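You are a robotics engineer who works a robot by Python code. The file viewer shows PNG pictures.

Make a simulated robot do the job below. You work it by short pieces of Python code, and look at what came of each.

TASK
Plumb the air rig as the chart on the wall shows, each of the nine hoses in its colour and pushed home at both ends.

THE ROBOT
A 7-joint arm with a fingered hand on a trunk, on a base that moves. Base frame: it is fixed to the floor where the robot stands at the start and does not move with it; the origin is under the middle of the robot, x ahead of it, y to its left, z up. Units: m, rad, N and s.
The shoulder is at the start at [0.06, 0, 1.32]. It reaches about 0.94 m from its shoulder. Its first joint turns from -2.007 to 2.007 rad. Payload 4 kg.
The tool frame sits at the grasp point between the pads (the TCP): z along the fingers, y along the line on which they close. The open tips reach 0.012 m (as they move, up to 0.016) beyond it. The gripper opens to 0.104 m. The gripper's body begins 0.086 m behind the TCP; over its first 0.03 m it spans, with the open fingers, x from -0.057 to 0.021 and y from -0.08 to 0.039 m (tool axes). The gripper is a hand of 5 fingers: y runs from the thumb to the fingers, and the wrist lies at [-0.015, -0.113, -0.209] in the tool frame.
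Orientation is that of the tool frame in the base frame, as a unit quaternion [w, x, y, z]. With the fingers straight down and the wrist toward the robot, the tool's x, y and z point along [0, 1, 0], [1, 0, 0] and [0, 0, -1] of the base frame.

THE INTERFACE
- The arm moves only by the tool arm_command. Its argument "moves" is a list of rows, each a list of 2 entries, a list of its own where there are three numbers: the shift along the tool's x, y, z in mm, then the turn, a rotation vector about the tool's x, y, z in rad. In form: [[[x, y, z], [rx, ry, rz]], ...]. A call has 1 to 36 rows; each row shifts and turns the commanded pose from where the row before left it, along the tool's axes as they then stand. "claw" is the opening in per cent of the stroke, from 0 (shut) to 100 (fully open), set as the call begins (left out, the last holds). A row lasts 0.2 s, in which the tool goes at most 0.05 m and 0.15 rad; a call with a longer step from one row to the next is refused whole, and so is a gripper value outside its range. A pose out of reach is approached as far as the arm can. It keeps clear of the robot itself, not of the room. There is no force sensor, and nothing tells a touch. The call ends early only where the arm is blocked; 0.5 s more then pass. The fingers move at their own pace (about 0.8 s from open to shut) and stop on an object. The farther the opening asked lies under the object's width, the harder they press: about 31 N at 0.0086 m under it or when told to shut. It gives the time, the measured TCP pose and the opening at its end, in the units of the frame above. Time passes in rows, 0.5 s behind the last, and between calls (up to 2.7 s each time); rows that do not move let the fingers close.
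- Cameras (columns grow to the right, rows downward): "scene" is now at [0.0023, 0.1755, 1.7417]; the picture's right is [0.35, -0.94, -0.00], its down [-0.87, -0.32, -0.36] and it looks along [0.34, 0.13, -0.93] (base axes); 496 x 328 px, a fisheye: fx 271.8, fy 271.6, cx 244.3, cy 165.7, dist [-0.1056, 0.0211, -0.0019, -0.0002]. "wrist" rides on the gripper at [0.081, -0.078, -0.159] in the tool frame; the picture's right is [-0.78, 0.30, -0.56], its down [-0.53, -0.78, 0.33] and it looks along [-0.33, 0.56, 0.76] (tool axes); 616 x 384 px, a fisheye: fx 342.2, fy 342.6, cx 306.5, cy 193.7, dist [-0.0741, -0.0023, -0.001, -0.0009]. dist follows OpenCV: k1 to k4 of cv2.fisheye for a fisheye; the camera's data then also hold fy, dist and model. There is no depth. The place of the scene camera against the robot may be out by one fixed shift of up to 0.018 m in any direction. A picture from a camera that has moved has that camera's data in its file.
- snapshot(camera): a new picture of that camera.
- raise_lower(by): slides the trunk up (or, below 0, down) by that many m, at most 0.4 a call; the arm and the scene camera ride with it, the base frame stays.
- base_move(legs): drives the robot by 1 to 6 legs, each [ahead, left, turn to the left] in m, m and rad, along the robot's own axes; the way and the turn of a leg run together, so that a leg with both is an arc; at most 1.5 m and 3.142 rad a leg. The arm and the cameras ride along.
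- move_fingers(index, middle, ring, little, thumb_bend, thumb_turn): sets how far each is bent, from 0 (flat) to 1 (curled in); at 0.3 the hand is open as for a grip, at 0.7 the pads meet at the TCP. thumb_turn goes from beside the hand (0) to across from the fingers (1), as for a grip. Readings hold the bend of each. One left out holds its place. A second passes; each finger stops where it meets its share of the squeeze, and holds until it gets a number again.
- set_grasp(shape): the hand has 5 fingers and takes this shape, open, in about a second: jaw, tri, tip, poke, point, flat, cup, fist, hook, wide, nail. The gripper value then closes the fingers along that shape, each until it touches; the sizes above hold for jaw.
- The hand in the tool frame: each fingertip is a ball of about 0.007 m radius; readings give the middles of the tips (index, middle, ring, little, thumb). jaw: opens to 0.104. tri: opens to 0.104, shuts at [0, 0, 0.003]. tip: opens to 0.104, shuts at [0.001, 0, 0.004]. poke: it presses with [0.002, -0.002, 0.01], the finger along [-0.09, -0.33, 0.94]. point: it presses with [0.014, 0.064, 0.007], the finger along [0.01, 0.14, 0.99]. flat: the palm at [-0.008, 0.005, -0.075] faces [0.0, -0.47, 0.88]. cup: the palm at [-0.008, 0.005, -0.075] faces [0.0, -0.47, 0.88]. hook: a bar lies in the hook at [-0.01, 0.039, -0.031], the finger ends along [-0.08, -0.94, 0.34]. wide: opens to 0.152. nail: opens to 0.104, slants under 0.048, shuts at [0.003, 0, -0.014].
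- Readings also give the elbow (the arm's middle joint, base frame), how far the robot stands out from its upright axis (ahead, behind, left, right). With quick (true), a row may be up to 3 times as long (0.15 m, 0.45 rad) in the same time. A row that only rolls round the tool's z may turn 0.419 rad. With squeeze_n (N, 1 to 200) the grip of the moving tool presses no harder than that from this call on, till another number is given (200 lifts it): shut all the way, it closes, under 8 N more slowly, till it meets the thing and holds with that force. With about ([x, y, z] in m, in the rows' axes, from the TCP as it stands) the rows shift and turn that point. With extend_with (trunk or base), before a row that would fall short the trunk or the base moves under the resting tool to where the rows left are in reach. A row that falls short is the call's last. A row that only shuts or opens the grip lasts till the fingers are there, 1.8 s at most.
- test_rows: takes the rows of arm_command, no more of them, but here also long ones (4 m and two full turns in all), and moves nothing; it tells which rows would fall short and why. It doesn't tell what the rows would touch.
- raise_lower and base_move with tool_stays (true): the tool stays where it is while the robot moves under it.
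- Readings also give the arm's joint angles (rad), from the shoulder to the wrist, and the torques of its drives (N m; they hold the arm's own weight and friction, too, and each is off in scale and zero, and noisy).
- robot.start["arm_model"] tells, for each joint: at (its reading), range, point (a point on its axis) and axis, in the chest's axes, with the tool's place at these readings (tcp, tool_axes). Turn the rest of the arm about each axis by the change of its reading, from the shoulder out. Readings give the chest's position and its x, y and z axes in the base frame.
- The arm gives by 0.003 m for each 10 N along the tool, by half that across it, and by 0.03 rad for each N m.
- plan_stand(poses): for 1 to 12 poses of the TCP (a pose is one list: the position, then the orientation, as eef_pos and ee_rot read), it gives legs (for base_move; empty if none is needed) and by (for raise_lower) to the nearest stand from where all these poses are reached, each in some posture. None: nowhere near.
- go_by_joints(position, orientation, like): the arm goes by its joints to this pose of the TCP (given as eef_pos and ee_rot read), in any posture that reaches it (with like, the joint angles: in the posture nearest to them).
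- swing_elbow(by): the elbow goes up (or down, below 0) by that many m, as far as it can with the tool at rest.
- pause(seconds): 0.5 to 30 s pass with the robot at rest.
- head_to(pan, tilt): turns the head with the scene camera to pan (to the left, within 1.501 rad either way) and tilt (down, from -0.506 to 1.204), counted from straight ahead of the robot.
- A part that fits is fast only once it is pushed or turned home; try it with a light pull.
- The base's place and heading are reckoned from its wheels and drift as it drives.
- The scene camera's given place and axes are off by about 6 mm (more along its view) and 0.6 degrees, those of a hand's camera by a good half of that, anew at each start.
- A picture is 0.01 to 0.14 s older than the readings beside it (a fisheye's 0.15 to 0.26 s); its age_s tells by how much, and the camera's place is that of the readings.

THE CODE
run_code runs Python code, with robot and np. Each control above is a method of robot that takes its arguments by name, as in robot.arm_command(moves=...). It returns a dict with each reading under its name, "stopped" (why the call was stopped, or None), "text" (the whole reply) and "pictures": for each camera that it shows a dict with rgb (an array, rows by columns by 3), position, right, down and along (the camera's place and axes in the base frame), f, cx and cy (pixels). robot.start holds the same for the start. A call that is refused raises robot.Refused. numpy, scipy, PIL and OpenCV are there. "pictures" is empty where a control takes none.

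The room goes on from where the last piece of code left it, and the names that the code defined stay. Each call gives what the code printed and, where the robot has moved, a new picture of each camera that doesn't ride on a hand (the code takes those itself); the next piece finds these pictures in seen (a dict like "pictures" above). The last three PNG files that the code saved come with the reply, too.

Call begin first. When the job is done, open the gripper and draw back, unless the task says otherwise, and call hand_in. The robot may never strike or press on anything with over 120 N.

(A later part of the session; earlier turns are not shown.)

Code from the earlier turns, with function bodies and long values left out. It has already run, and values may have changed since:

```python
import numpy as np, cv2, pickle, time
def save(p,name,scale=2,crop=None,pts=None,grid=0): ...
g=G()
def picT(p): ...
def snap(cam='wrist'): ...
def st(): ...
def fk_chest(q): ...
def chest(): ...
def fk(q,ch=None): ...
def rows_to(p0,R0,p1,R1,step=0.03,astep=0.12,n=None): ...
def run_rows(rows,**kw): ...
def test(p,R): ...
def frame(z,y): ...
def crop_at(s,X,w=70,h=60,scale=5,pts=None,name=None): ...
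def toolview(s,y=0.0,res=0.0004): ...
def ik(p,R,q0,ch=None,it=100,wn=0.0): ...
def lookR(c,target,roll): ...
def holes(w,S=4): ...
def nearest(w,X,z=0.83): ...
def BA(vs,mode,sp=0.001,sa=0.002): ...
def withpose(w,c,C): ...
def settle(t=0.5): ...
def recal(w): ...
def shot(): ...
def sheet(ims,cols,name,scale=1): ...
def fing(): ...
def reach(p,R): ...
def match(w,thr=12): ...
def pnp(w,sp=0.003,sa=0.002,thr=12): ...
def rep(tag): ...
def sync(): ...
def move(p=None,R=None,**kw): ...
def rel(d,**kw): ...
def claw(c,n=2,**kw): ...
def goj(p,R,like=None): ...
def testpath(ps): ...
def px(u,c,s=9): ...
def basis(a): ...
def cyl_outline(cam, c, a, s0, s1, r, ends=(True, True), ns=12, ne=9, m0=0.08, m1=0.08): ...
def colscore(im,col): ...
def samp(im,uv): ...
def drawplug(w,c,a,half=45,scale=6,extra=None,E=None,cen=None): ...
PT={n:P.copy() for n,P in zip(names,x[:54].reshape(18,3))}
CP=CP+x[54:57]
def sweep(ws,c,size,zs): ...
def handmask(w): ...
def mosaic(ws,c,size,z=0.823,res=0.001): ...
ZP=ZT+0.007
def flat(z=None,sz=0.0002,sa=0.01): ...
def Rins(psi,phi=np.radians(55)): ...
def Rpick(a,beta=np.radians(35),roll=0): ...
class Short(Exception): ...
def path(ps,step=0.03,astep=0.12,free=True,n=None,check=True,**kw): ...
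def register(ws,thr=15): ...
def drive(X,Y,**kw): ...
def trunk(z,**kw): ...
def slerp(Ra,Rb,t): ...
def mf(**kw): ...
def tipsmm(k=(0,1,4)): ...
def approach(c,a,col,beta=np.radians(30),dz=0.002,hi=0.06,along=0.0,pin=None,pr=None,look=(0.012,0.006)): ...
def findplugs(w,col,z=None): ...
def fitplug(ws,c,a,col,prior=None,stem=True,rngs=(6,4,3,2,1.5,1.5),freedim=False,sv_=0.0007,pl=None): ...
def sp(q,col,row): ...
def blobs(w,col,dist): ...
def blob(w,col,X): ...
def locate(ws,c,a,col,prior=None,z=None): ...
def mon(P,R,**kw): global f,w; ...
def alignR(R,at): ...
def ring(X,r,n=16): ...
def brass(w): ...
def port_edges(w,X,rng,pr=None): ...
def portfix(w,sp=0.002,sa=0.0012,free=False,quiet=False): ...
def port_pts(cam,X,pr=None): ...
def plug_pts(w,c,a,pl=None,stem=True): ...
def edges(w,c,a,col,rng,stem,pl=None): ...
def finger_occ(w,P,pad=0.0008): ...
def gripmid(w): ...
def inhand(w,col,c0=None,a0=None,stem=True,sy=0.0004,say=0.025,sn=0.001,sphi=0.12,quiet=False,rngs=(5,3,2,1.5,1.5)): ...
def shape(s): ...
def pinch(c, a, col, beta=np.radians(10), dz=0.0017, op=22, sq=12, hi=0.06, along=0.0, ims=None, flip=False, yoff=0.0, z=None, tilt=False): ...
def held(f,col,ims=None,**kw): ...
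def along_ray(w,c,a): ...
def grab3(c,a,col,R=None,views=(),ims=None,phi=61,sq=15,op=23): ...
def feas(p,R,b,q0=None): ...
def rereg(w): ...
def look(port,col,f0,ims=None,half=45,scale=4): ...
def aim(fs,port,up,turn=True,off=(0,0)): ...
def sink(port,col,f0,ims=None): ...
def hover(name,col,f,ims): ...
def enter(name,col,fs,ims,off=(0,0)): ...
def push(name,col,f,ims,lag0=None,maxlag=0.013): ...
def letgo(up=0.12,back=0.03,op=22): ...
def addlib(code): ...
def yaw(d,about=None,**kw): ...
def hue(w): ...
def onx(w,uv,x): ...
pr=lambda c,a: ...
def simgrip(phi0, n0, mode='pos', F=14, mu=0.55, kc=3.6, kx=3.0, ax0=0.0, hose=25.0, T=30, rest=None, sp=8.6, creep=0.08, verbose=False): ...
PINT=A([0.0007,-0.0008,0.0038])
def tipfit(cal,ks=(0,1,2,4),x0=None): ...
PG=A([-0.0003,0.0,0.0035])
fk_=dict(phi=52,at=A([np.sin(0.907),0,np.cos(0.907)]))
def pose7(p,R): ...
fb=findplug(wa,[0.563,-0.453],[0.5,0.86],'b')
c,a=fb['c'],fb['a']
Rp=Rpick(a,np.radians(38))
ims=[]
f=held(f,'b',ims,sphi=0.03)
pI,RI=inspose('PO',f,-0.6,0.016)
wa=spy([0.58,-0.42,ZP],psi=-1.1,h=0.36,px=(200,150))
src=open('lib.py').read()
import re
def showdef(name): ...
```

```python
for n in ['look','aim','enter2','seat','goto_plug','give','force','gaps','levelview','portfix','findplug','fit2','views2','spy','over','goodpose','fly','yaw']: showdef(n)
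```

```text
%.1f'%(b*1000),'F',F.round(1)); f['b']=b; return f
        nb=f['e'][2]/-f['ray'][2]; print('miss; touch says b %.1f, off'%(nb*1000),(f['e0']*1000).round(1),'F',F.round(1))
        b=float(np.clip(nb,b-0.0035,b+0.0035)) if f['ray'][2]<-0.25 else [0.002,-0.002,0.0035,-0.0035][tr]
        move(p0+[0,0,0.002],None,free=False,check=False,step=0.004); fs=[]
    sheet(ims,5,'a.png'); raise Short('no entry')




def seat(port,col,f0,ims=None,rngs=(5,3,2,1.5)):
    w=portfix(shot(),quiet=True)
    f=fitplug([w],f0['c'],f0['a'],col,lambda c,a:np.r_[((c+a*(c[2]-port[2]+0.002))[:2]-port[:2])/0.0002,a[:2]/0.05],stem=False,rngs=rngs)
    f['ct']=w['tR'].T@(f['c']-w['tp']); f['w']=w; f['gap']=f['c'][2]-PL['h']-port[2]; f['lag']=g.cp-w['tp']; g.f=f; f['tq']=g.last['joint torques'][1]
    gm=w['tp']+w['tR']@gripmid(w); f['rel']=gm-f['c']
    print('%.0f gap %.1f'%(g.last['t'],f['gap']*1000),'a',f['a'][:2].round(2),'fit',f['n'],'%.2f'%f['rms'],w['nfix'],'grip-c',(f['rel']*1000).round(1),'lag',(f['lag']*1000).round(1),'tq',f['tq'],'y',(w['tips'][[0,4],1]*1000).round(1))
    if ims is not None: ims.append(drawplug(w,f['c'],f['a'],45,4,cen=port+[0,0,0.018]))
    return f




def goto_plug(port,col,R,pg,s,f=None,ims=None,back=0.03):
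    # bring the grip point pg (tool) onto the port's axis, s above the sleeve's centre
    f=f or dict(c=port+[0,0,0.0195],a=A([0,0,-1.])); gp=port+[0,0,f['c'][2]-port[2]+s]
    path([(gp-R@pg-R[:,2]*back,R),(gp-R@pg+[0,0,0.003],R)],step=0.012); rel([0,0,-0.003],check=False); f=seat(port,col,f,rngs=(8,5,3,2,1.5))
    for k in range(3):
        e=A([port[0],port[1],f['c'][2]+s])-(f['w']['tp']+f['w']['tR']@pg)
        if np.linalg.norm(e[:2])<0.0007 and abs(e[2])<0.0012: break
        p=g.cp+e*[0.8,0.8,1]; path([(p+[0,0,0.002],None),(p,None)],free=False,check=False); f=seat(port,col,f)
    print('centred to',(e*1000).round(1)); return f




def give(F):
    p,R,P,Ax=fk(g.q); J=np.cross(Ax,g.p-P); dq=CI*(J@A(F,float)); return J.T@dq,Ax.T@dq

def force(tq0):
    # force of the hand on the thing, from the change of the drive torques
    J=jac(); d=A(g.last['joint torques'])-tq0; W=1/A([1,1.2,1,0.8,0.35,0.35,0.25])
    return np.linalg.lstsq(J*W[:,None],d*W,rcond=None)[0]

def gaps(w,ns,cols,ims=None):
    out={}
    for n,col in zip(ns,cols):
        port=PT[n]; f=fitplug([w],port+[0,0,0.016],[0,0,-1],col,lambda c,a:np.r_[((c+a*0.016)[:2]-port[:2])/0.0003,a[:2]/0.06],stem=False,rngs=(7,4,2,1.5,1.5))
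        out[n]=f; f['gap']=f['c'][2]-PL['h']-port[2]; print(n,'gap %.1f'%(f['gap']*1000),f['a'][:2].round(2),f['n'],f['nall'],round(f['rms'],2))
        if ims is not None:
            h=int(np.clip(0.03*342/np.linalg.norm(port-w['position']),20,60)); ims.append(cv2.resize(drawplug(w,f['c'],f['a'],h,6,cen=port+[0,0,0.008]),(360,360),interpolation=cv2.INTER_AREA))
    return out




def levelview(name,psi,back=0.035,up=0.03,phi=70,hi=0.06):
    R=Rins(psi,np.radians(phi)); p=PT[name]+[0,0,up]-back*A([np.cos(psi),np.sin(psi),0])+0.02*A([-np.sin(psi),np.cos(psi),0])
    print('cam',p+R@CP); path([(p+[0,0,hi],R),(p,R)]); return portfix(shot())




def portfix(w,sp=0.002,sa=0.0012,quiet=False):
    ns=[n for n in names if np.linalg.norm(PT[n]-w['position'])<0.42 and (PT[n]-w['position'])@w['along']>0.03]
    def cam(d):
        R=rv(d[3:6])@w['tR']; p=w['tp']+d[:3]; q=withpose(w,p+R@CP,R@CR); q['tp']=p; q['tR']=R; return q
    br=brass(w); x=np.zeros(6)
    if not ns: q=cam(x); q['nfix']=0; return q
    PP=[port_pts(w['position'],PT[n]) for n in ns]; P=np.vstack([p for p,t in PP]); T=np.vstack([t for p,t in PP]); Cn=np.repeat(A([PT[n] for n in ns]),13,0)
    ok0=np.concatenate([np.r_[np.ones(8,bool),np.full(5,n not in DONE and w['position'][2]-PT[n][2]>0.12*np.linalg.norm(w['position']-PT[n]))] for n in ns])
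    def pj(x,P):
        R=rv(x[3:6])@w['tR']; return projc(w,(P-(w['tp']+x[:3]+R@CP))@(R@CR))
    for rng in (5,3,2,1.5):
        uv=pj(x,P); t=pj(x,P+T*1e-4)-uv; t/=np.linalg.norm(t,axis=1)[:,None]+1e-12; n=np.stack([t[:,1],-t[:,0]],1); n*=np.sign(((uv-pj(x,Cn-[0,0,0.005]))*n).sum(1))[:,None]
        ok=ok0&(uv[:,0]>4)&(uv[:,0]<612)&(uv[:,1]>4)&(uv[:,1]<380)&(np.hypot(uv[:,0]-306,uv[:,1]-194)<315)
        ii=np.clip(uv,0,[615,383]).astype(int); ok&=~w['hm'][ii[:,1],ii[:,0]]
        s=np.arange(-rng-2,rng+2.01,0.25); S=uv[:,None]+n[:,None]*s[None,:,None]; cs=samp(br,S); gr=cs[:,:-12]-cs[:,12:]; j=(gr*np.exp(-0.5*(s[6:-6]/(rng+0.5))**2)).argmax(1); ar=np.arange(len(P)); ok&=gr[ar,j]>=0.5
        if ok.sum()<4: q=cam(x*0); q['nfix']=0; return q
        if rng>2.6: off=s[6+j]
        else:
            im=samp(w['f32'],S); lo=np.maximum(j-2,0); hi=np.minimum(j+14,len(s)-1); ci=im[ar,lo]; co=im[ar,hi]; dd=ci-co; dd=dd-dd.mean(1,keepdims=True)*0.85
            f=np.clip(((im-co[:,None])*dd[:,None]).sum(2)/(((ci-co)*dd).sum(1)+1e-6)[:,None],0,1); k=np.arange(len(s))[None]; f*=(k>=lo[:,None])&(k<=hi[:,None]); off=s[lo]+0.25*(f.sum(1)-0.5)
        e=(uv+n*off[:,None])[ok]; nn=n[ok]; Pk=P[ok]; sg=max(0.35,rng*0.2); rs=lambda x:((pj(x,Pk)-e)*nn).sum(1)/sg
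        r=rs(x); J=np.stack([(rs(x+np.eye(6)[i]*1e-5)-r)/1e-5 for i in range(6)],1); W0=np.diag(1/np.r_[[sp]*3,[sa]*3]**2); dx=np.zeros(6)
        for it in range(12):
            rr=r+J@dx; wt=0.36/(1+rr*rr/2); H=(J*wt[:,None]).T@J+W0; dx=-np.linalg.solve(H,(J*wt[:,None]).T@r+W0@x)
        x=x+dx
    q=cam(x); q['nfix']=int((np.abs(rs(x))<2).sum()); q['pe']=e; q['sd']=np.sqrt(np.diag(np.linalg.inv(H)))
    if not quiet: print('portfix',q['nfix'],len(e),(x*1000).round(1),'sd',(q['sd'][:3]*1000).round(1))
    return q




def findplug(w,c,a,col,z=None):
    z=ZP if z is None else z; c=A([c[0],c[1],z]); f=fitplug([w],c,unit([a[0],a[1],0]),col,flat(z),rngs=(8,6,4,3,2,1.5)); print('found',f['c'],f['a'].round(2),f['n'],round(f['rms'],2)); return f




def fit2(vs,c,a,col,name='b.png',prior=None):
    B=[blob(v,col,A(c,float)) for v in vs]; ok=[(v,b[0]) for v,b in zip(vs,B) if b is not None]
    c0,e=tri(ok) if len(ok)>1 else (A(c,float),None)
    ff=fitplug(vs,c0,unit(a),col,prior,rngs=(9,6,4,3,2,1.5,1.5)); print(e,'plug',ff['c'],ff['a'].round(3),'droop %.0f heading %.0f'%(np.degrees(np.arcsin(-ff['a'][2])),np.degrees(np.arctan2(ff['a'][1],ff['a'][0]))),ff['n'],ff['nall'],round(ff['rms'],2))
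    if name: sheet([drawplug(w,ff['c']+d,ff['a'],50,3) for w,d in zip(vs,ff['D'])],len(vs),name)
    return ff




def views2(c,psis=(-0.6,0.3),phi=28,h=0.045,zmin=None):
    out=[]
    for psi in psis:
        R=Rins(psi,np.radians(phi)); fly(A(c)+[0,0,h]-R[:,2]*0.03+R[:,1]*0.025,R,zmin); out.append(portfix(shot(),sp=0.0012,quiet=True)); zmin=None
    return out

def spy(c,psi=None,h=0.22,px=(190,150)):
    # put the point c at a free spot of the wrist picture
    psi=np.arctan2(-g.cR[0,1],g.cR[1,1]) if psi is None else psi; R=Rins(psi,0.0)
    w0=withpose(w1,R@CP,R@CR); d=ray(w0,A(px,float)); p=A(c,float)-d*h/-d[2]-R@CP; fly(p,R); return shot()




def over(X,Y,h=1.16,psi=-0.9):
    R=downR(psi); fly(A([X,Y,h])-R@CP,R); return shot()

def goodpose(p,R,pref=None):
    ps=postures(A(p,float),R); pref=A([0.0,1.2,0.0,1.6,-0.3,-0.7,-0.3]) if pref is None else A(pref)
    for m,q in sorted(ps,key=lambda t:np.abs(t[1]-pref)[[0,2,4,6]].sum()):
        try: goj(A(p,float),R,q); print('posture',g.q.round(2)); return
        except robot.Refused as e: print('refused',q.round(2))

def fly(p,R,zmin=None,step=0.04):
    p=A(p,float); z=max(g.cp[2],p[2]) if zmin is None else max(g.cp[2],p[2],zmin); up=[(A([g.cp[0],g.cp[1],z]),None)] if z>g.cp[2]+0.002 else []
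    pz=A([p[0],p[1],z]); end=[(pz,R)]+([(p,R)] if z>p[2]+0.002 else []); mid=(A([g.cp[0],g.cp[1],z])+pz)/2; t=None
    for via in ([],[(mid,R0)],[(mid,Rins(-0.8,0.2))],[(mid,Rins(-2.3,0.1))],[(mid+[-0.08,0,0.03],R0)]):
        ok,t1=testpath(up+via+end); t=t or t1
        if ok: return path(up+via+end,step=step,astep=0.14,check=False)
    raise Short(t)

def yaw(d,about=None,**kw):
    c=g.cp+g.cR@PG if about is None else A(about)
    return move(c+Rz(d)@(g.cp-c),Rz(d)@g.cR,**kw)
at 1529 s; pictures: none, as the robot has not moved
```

```python
for n in ['look','aim','enter2','hosepinch','pregrab','pre3','hosetrace','hosept','topview','postures','drive','regall']: showdef(n)
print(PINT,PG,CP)
```

```text
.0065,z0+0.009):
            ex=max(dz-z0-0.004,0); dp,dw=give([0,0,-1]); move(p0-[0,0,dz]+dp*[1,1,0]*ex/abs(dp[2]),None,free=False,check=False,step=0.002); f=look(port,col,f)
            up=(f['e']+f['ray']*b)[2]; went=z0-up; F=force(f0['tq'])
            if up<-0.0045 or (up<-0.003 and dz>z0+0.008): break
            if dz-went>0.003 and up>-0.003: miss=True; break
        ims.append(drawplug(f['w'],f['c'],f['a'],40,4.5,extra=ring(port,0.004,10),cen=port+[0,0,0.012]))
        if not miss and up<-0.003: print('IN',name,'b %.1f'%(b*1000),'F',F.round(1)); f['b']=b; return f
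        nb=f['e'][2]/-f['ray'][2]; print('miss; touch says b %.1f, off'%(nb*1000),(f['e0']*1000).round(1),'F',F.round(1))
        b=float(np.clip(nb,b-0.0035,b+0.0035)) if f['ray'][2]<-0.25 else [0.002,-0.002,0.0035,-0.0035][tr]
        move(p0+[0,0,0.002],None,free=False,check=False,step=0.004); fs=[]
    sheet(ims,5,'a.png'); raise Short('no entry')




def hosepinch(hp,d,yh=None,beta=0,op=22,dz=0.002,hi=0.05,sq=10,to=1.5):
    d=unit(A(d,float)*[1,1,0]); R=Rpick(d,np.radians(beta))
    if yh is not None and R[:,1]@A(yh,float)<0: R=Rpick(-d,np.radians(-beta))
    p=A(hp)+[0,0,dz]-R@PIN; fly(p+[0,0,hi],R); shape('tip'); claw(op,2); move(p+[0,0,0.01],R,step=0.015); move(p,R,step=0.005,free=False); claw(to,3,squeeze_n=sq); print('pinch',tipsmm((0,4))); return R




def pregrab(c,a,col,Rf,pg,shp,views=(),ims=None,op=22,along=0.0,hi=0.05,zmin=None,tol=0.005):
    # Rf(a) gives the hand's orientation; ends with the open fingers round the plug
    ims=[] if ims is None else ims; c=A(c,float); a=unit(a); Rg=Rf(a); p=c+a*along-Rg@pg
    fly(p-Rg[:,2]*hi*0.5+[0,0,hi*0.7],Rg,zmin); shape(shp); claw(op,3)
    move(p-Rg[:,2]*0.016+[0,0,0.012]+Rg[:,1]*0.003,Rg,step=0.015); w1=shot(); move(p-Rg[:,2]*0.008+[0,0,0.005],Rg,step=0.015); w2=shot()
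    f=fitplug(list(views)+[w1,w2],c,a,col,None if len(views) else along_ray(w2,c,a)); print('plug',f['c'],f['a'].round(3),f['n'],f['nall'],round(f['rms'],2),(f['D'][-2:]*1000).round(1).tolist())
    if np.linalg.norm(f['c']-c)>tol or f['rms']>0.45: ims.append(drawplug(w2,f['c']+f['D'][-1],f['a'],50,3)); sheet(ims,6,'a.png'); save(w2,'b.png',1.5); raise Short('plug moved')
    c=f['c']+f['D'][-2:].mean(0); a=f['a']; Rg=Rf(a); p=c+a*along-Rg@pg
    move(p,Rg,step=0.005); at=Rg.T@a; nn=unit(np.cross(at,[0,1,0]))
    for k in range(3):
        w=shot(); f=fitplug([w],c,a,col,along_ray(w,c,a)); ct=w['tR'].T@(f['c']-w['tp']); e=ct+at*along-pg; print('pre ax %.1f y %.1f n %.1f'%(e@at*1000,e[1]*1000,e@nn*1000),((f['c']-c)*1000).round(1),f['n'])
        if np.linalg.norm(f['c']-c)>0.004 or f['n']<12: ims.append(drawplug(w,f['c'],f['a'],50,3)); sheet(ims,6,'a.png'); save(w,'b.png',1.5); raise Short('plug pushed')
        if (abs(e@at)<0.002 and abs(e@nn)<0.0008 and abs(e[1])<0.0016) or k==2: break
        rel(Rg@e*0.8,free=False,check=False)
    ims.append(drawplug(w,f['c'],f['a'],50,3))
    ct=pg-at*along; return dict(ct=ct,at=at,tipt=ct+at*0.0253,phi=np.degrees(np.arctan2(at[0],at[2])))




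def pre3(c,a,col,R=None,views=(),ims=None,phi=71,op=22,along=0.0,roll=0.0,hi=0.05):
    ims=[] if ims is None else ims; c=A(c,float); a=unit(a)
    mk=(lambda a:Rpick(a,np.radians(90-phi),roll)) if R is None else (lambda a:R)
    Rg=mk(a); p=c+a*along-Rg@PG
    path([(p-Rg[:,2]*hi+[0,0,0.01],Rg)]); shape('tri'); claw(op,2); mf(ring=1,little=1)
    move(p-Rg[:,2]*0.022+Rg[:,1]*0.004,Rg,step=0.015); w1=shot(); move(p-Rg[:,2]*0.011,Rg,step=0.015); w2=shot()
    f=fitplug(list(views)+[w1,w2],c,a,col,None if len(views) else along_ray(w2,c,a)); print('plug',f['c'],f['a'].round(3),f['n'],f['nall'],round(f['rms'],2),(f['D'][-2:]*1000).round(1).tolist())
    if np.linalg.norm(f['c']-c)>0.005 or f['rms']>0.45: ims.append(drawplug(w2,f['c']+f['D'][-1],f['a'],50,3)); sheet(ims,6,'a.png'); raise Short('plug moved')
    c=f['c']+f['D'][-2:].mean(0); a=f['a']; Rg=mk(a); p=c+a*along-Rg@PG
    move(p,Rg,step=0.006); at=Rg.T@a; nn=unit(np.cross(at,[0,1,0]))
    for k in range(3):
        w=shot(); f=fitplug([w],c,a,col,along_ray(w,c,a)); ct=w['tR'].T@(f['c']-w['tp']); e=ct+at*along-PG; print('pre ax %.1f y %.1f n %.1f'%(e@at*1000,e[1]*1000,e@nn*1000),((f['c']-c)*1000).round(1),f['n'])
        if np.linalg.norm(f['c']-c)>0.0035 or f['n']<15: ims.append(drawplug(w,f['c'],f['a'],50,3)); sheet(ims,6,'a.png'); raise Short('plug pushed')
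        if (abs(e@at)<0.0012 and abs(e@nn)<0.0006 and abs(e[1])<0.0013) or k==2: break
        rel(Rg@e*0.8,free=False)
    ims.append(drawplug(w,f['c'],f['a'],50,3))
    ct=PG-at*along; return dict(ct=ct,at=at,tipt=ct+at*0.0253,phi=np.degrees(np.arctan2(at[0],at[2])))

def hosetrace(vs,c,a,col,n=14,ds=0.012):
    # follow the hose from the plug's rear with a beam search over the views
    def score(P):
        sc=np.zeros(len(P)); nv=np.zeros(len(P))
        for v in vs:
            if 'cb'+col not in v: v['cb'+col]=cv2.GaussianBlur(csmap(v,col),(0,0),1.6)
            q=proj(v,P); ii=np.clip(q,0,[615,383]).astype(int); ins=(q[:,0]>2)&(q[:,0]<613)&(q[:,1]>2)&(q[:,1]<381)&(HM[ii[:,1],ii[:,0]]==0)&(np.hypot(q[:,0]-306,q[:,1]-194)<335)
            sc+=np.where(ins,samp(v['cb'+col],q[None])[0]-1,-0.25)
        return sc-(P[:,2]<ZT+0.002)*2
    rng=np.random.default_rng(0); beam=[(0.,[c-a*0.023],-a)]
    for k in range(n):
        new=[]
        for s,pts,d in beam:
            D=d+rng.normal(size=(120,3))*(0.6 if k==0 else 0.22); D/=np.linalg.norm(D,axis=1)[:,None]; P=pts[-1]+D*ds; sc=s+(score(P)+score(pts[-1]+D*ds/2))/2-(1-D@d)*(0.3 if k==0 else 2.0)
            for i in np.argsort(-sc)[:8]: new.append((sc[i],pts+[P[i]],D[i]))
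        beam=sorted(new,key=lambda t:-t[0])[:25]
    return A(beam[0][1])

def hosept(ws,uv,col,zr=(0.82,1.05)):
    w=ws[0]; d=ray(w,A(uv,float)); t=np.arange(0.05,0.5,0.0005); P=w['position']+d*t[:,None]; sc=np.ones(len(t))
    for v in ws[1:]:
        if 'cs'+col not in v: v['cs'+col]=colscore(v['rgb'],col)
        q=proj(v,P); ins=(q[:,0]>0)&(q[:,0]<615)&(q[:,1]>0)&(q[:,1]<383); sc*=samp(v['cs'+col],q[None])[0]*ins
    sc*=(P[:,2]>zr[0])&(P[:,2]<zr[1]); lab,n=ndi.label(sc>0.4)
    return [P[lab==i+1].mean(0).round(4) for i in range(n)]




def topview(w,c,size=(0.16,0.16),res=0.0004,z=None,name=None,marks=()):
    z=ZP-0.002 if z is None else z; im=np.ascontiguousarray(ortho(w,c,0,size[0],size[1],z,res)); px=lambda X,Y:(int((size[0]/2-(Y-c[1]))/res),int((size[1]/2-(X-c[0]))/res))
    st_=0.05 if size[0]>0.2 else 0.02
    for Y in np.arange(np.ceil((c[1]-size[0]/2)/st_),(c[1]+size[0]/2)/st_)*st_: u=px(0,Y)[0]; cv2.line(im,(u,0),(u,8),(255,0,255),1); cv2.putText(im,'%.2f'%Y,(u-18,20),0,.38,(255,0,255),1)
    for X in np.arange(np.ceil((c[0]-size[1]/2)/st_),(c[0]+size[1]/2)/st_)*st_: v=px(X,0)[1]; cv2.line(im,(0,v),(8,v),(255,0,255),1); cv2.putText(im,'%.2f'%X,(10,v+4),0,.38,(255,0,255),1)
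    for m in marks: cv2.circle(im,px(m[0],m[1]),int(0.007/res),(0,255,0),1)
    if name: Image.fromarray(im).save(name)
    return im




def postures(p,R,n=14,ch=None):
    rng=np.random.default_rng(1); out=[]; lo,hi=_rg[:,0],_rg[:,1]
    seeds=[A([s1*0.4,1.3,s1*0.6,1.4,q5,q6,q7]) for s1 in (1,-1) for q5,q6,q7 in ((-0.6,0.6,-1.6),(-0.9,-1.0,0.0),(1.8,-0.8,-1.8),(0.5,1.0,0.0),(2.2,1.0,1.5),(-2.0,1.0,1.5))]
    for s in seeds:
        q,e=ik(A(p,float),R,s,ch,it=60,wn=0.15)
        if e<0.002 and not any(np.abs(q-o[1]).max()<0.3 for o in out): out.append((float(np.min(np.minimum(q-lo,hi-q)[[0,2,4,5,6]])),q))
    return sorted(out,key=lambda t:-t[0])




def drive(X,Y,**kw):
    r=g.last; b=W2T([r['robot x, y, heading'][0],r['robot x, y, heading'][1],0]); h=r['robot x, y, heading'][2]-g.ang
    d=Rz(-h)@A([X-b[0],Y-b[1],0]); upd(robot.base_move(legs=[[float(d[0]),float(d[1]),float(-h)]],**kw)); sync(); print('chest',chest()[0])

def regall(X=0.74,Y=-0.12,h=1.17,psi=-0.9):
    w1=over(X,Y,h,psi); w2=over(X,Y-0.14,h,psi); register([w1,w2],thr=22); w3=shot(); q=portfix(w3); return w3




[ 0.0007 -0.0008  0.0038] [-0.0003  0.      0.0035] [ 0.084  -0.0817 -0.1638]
at 1529 s; pictures: none, as the robot has not moved
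```

```python
w=shot(); save(w,'a.png',2); s=snap('scene'); save(s,'b.png',2.5); st()
```

```text
t 1529.8 p [ 0.4888 -0.5594  1.0226] x [-0.455  0.891  0.   ] y [0.891 0.455 0.   ] z [ 0.  0. -1.] open 0.0197 
 q [ 1.538  0.789  0.674  2.032  0.449  0.44  -1.92 ] tq [0.26, -14.3, 3.62, -3.22, 0.34, 0.33, 0.0] elbow [ 0.1944 -0.5732  1.5166]
at 1530 s; pictures: scene, a.png, b.png
```

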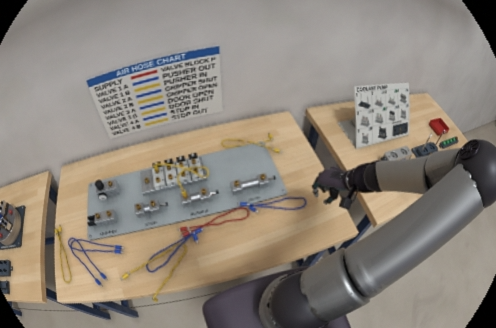

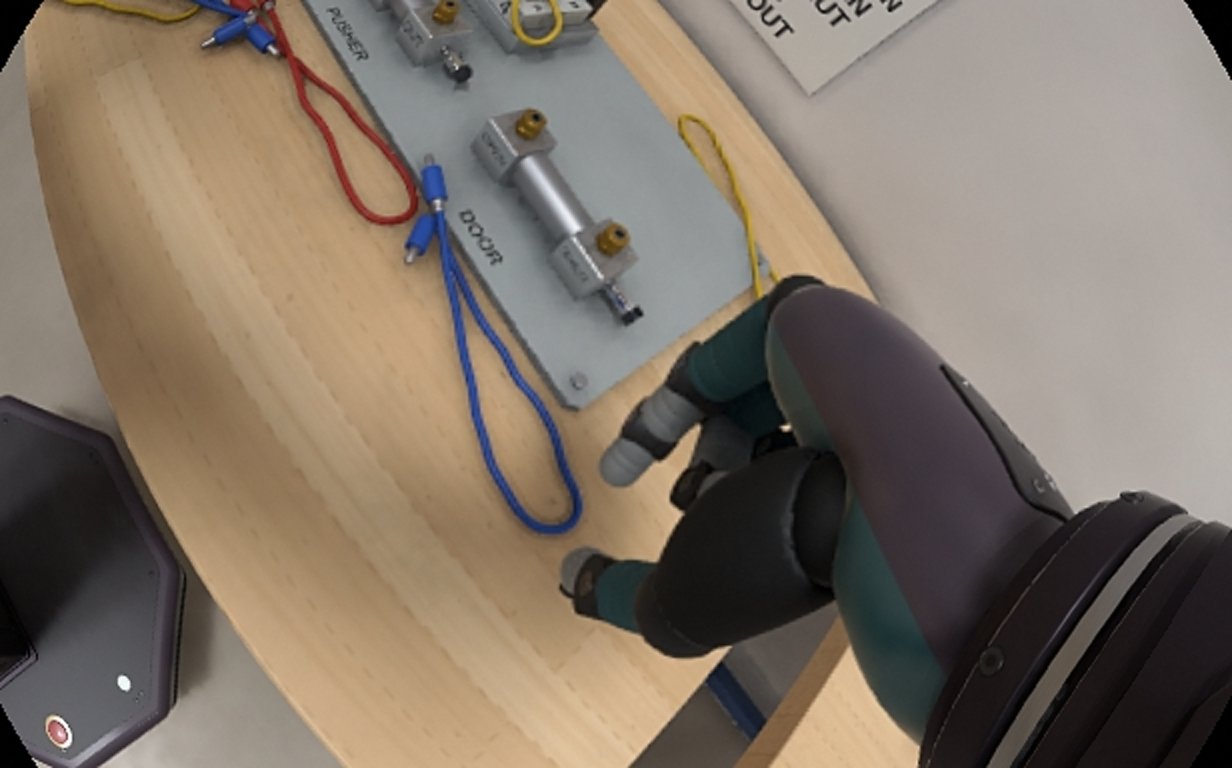

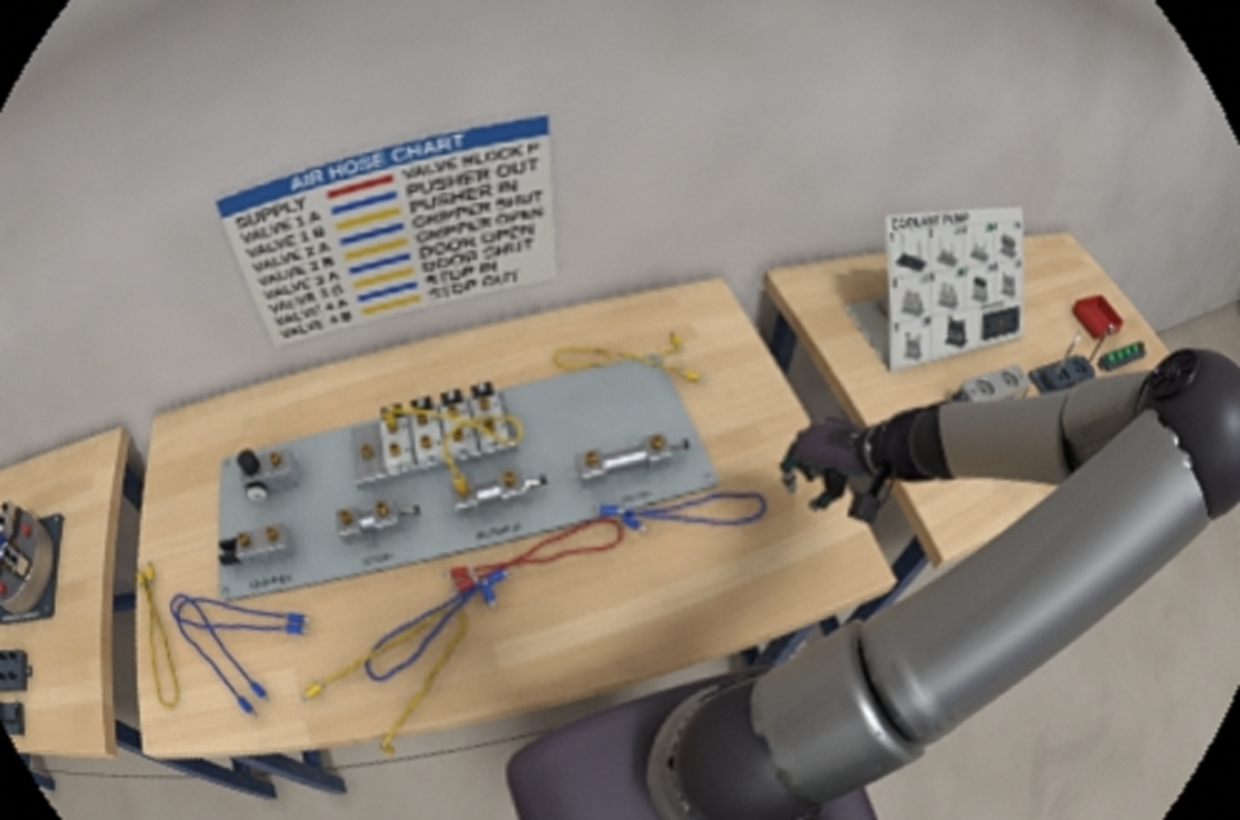

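```python
for n in ['look','aim','enter2','fitplug','alignR','gripmid','flat']: showdef(n)
```

```text
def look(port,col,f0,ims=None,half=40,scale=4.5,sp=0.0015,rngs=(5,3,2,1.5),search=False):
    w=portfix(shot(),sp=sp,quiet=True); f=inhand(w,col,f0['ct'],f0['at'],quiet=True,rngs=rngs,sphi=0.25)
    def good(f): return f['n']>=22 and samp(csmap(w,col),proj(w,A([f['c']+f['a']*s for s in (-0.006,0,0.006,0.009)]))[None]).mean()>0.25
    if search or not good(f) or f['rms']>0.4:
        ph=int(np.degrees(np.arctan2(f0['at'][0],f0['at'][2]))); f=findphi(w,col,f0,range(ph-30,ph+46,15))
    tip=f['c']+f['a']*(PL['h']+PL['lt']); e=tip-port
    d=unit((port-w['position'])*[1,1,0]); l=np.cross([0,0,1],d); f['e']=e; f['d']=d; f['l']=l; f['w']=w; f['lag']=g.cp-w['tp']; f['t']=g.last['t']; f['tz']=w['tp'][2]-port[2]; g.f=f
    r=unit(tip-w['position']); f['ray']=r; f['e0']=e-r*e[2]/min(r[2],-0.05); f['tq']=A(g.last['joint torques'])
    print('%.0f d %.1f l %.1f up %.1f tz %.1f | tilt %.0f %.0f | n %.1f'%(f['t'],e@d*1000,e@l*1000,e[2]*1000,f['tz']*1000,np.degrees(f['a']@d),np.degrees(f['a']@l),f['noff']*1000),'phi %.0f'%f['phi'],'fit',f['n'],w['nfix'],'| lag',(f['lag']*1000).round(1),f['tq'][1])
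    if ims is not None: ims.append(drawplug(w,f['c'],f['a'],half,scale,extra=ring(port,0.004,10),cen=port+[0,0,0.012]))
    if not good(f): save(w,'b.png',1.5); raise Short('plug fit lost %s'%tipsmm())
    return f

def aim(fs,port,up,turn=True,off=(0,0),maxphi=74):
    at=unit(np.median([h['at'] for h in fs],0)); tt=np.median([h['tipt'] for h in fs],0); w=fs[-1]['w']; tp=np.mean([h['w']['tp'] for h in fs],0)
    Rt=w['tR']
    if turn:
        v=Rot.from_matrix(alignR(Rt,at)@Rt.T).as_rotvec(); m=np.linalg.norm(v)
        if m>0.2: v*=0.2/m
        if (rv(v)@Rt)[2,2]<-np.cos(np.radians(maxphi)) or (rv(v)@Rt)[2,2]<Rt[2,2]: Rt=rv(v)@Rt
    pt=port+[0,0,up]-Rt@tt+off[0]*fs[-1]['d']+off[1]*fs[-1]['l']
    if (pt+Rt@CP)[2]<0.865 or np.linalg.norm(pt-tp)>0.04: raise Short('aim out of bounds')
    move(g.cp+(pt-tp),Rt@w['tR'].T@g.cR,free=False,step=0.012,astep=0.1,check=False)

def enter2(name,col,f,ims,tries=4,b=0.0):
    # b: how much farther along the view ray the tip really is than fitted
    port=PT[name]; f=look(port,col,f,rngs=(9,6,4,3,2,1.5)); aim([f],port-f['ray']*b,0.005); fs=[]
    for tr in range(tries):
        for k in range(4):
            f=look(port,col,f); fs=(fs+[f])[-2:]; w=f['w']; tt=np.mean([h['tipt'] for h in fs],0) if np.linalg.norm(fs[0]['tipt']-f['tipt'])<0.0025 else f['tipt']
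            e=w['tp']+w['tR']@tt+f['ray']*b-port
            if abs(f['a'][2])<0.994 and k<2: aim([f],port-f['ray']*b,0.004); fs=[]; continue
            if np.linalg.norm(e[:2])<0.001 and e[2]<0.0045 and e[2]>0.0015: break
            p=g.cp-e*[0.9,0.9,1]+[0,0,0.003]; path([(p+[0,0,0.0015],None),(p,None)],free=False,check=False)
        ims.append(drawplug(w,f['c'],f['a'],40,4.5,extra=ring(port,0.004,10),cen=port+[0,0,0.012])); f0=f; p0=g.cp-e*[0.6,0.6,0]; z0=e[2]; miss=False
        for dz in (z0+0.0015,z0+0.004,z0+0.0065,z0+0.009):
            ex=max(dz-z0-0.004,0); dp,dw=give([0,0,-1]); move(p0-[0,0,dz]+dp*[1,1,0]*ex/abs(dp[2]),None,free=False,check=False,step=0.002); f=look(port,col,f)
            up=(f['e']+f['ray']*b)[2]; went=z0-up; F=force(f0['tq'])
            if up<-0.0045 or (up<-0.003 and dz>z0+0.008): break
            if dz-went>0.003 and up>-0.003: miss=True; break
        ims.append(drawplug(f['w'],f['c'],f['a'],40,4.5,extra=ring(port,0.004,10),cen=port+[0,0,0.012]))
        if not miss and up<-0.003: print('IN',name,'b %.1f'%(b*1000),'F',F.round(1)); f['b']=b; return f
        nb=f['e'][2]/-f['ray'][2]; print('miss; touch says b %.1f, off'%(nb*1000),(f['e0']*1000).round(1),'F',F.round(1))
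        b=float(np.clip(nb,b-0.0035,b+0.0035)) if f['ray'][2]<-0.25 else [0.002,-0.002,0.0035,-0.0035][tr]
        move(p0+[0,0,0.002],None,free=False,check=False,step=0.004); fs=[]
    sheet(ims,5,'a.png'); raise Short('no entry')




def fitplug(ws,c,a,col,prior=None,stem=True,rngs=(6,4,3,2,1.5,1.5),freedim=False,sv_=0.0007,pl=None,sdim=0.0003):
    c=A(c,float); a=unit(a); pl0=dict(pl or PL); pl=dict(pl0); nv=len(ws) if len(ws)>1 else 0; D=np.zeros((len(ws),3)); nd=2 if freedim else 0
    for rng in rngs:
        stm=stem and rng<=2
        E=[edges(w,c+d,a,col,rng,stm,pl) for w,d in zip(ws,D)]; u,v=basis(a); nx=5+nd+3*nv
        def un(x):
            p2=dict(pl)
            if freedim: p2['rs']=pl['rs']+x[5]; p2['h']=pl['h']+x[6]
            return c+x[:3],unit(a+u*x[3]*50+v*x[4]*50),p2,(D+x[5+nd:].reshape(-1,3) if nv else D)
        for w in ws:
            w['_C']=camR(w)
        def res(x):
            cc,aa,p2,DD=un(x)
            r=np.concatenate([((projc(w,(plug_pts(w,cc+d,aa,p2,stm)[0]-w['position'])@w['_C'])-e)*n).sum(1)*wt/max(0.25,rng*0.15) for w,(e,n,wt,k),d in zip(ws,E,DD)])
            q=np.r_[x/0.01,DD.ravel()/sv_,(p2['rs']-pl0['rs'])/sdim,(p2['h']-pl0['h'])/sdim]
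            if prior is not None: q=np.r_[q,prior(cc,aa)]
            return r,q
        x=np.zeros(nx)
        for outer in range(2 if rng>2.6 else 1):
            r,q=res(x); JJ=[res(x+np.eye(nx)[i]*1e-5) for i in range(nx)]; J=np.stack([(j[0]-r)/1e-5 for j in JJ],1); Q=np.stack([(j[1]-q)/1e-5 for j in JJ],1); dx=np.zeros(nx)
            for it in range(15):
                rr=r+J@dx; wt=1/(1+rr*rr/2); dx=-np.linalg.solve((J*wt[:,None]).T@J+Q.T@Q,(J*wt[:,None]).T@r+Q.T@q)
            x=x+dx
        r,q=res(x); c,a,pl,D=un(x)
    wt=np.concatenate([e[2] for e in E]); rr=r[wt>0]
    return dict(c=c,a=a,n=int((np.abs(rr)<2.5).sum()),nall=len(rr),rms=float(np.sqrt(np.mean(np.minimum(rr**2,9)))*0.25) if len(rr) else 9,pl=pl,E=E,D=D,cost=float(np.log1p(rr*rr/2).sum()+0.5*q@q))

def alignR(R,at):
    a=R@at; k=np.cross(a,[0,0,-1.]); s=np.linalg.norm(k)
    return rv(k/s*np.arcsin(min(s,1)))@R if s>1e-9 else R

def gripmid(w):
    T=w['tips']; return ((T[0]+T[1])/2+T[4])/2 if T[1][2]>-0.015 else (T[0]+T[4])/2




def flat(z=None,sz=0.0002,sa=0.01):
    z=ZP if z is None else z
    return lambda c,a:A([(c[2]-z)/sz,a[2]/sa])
at 1530 s; pictures: none, as the robot has not moved
```

```python
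ims=[]
f=findplug(w,[0.652,-0.352],[0.45,0.89],'b',z=0.8373)
R=Rpick(f['a'],np.radians(38)); goodpose(f['c']+[0,0,0.12],R)
f0=pinch0(f['c'],f['a'],'b',z=0.8373,ims=ims)
w=shot(); save(w,'b.png',1.5); sheet(ims,4,'a.png'); st()
```

```text
found [ 0.6436 -0.3591  0.8373] [0.37 0.93 0.02] 56 0.21
posture [ 1.12  1.26  0.75  2.06 -0.38 -0.42  0.02]
touch after 4 mm, F -3.5, z 0.8426
off [-1.5 -2.4 -0.4] dz 2.9 43
off [-0.2  0.7  0.5] dz 1.6 53
t 1544.2 p [ 0.6411 -0.3614  0.8417] x [0.305 0.723 0.62 ] y [ 0.923 -0.384 -0.005] z [ 0.234  0.574 -0.785] open 0.0201 
 q [ 1.082  1.574  0.635  1.857 -0.531 -0.499 -0.017] tq [0.37, -16.74, 5.52, 1.61, -0.38, -0.59, -0.03] elbow [ 0.3524 -0.6307  1.2691]
at 1544 s; pictures: scene, b.png, a.png
```

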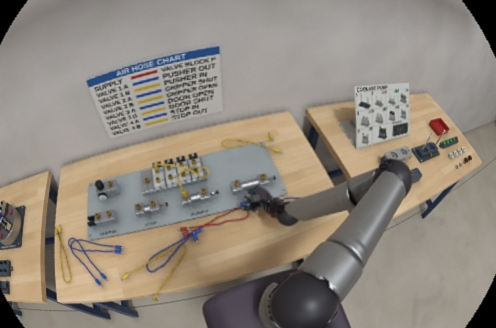

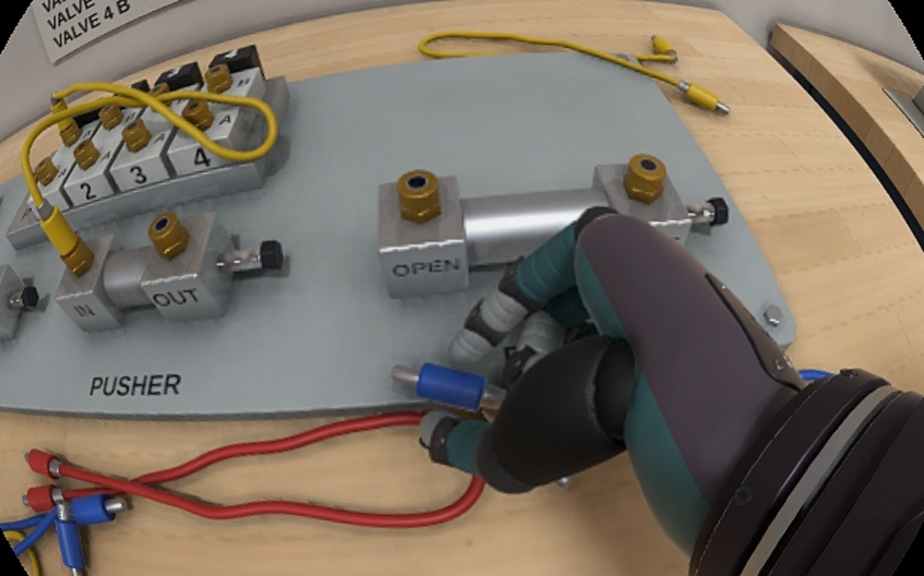

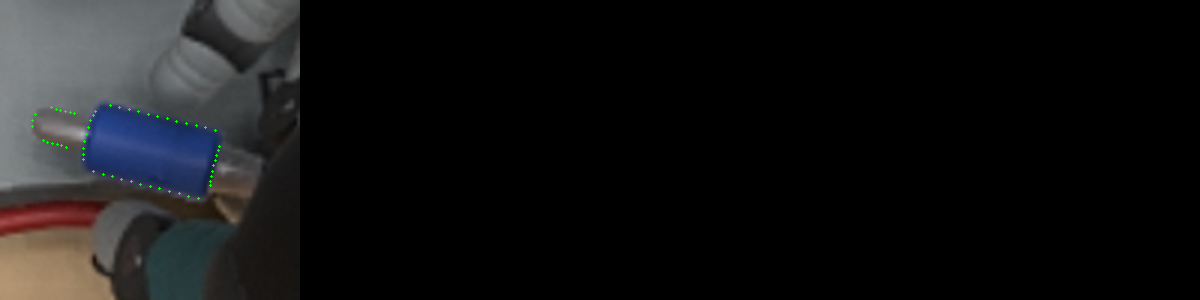

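```python
ims=[]
claw(6,4,squeeze_n=200); f=held(f0,'b',ims)
rel([0,0,0.012],step=0.006,check=False); f=held(f,'b',ims)
rel([0,0,0.05],step=0.012,check=False); f=held(f,'b',ims)
sheet(ims,4,'a.png'); save(f['w'],'b.png',1.5)
```

```text
1547 c [-1.3 -1.2  6.3] ay -0.060 phi 49.6 n 3.5 tip [17.9 -2.7 22.7] d [12.2 44.8 11.9] fit 36 40 0.28 [[0.8, 10.6, 4.2], [-8.4, -2.2, -58.2], [0.0, -12.3, 2.1]]
1548 c [-0.9 -0.6  4.2] ay -0.002 phi 57.7 n 1.5 tip [20.5 -0.7 17.8] d [10.5 41.2 10.4] fit 2 3 0.42 [[1.2, 9.8, 4.3], [-8.6, -4.1, -49.2], [0.2, -10.8, 2.7]]
Traceback (most recent call last):
  File "code176", line 3, in <module>
    rel([0,0,0.012],step=0.006,check=False); f=held(f,'b',ims)
                                               ~~~~^^^^^^^^^^^
Short: lost? tips [[1.2, 9.8, 4.3], [-8.6, -4.1, -49.2], [0.2, -10.8, 2.7]]
at 1548 s; pictures: scene, a.png, b.png
```

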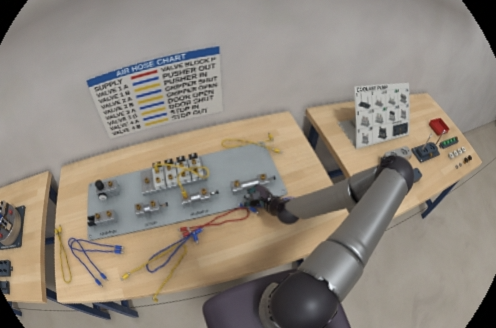

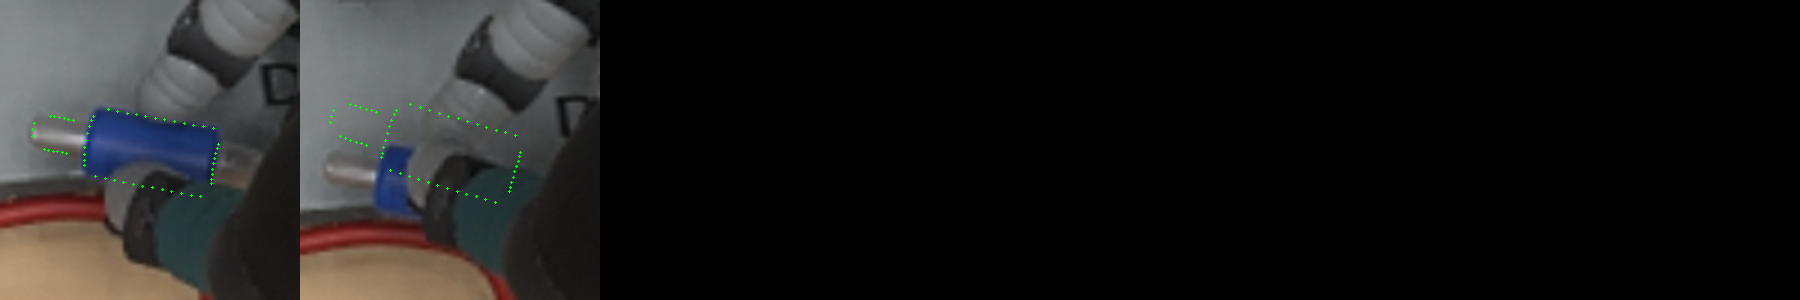

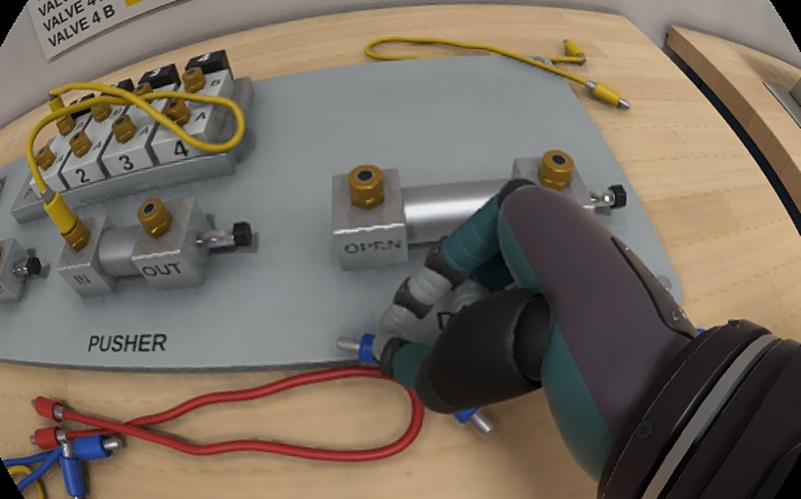

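```python
addlib('''
def touchdown(maxd=0.011,step=0.001,thr=2.0,keep=2.0):
    T=[]
    for k in range(int(maxd/step)):
        rel([0,0,-step],free=False,check=False); T.append(A(g.last['joint torques']))
        if k>=2:
            F=force(np.mean(T[1:-1][-3:][:2],0) if k>2 else T[1])
            if F[2]<-thr:
                if -F[2]>keep+1.5: rel([0,0,(-F[2]-keep)*0.0004],free=False,check=False)
                print('touch after %d mm, F %.1f, z %.4f'%(k+1,F[2],g.p[2])); return True
    print('no touch',g.p); return False

def pinch0(c,a,col,beta=38,op=21,hi=0.05,along=0.0,ims=None,flip=False,z=None,zmin=None,shp='tip'):
    c=A(c,float); a=unit(A(a,float)*[1,1,0]); sg=-1 if flip else 1; z=ZP if z is None else z; ims=[] if ims is None else ims; c[2]=z; beta=np.radians(beta)
    R=Rpick(sg*a,beta); p=c+a*along-R@PINT
    fly(p+[0,0,hi],R,zmin); shape(shp); claw(op,3); move(p+[0,0,0.016],R,step=0.02); pr=flat(z)
    for k in range(2):
        w=shot(); f=fitplug([w],c,a,col,pr,rngs=(8,6,4,3,2,1.5))
        if f['n']<20 or np.linalg.norm(f['c']-c)>0.012: sheet(ims+[drawplug(w,f['c'],f['a'],50,3),w],3,'a.png'); raise Short('bad fit %d'%f['n'])
        c=f['c'].copy(); c[2]=z; a=unit(f['a']*[1,1,0]); R=Rpick(sg*a,beta); p=c+a*along-R@PINT
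        if k==0: move(p+[0,0,0.009],R,step=0.01)
        else: e=p+[0,0,0.007]-w['tp']; move(g.cp+e,R@w['tR'].T@g.cR,step=0.003,free=False,check=False)
    for k in range(3):
        touchdown(0.012 if k==0 else 0.008)
        w=shot(); gm=w['tp']+w['tR']@PINT; f=fitplug([w],c,a,col,flat(gm[2]-0.0003),rngs=(6,4,3,2,1.5)); e=(f['c']+f['a']*along-gm)*[1,1,0]; ey=e@R[:,1]; ea=e@a; print('off y %.1f ax %.1f'%(ey*1000,ea*1000),'dz %.1f'%((gm[2]-z)*1000),f['n'])
        if k==2 or (abs(ey)<0.0025 and abs(ea)<0.0035): break
        p=g.cp+e*0.9; path([(g.cp+[0,0,0.005],None),(p+[0,0,0.005],None)],free=False,check=False)
    ims.append(drawplug(w,f['c'],f['a'],50,3)); at=R.T@a; return dict(ct=PINT-at*along,at=at,c=c,a=a,phi=np.degrees(np.arctan2(at[0],at[2])),tipt=PINT+at*(0.0253-along))
''')
ims=[]
claw(22,3); rel([0,0,0.02],check=False); w=shot()
f=findplug(w,[0.6436,-0.3591],[0.37,0.93],'b',z=0.8373)
f0=pinch0(f['c'],f['a'],'b',z=0.8373,ims=ims,hi=0.03)
claw(6,4,squeeze_n=200); f=held(f0,'b',ims)
rel([0,0,0.012],step=0.006,check=False); f=held(f,'b',ims)
rel([0,0,0.05],step=0.012,check=False); f=held(f,'b',ims)
sheet(ims,4,'a.png'); save(f['w'],'b.png',1.5)
```

```text
found [ 0.6408 -0.3561  0.8373] [0.32 0.95 0.  ] 28 0.29
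touch after 9 mm, F -3.1, z 0.8409
off y -0.7 ax 0.2 dz 1.1 55
1563 c [1.2 0.1 3.9] ay -0.030 phi 53.3 n 0.1 tip [21.4 -0.7 19. ] d [11.9 44.5 11.8] fit 43 43 0.13 [[2.1, 11.9, 4.8], [-9.3, -1.7, -59.3], [-0.6, -11.7, 2.1]]
1564 c [0.2 0.5 4.7] ay 0.002 phi 56.0 n 1.3 tip [21.2  0.5 18.8] d [12.5 47.8 12.4] fit 46 46 0.11 [[1.1, 12.9, 3.7], [-9.3, -1.7, -59.3], [0.0, -11.9, 3.0]]
1566 c [0.1 0.5 4.8] ay 0.006 phi 58.2 n 1.5 tip [21.6  0.6 18.1] d [12.5 49.6 12.5] fit 45 45 0.11 [[1.1, 12.9, 3.7], [-9.3, -1.7, -59.3], [0.0, -11.9, 3.0]]
at 1566 s; pictures: scene, a.png, b.png
```

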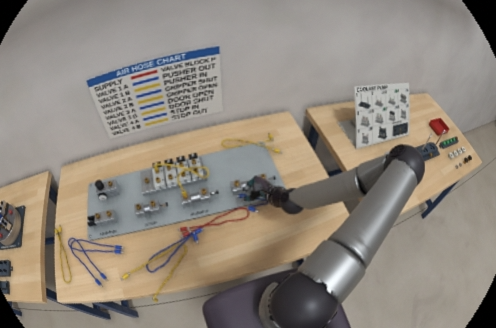

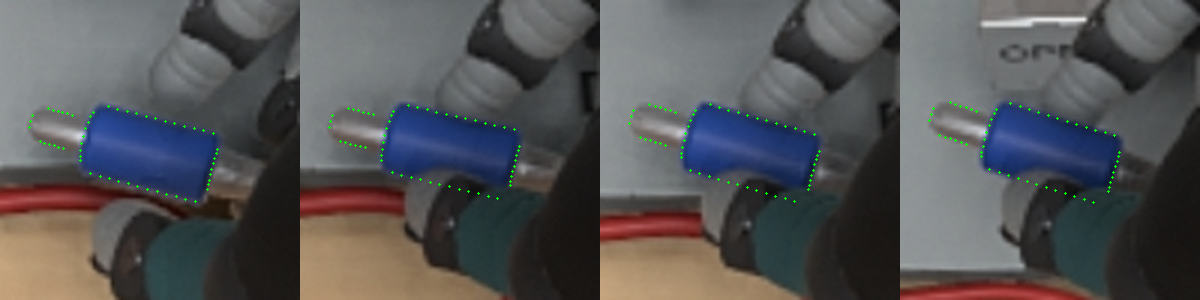

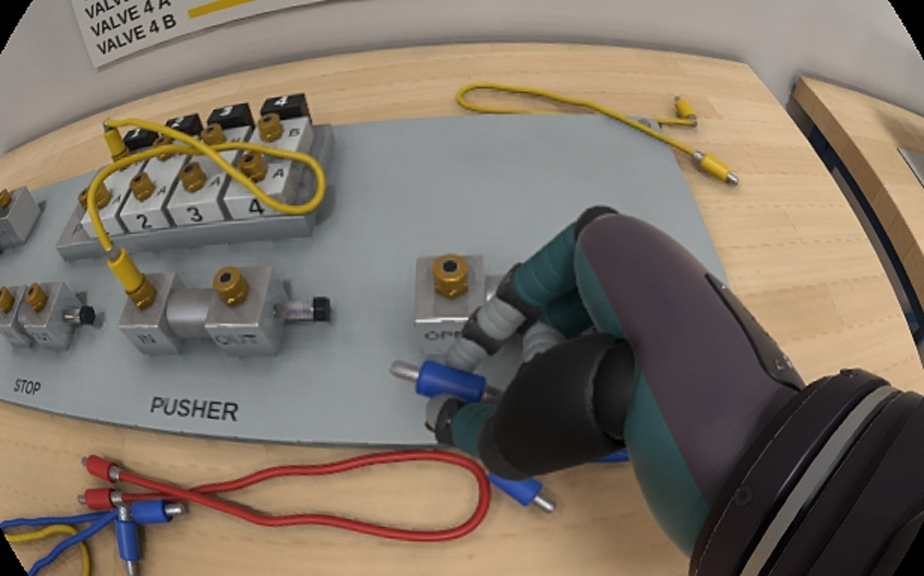

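```python
addlib('''
def swingpath(f,R1,c1,n=4,lead=1.5,ztop=None):
    # plug-centre path with roll about the plug's axis leading the swing
    Ra=g.cR; a0=Ra@f['at']; a1=R1@f['at']; k=np.cross(a0,a1); sw=k/(np.linalg.norm(k)+1e-9)*np.arccos(np.clip(a0@a1,-1,1))
    ro=Rot.from_matrix(rv(sw).T@R1@Ra.T).as_rotvec(); c0=g.cp+Ra@f['ct']; out=[]
    for s in np.linspace(0,1,n+1)[1:]:
        R=rv(sw*s)@rv(ro*min(1,lead*s))@Ra; c=c0+(A(c1)-c0)*s
        if ztop is not None and s<1: c[2]=max(c[2],ztop)
        out.append((c-R@f['ct'],R))
    return out
''')
ims=[]
rel([0,0.03,0.07],step=0.02,check=False); f=held(f,'b',ims)
p1,R1=inspose('PO',dict(f,phi=62),-0.5,0.05)
ps=swingpath(f,R1,PT['PO']+[0,0,0.085],n=4)
print(testpath(ps)); print([ (p+R@CP)[2].round(3) for p,R in ps])
for q in ps:
    path([q],step=0.02,astep=0.12,check=False); f=held(f,'b',ims,sphi=0.3,rngs=(8,5,3,2,1.5))
sheet(ims,6,'a.png'); save(f['w'],'b.png',1.5); st()
```

```text
1568 c [0.1 0.5 4.8] ay 0.019 phi 56.9 n 1.5 tip [21.3  1.  18.6] d [12.5 48.6 12.5] fit 45 45 0.1 [[1.1, 12.9, 3.7], [-9.3, -1.7, -59.3], [0.0, -11.9, 3.0]]
(True, 'every row is in reach')
[np.float64(1.089), np.float64(0.999), np.float64(0.969), np.float64(0.99)]
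1571 c [0.2 0.5 5.1] ay 0.037 phi 61.1 n 1.7 tip [22.4  1.5 17.3] d [12.5 51.8 12.5] fit 45 45 0.09 [[1.1, 12.9, 3.7], [-9.3, -1.7, -59.3], [0.0, -11.9, 3.0]]
1574 c [1.6 0.3 2.7] ay -0.000 phi 61.1 n 0.0 tip [23.8  0.3 14.9] d [ 7.3 44.8  7.3] fit 0 0 9 [[1.1, 7.6, 2.6], [-8.5, -4.0, -53.8], [0.3, -6.9, 1.7]]
Traceback (most recent call last):
  File "code178", line 18, in <module>
    path([q],step=0.02,astep=0.12,check=False); f=held(f,'b',ims,sphi=0.3,rngs=(8,5,3,2,1.5))
                                                  ~~~~^^^^^^^^^^^^^^^^^^^^^^^^^^^^^^^^^^^^^^^
Short: lost? tips [[1.1, 7.6, 2.6], [-8.5, -4.0, -53.8], [0.3, -6.9, 1.7]]
at 1574 s; pictures: scene, a.png, b.png
```

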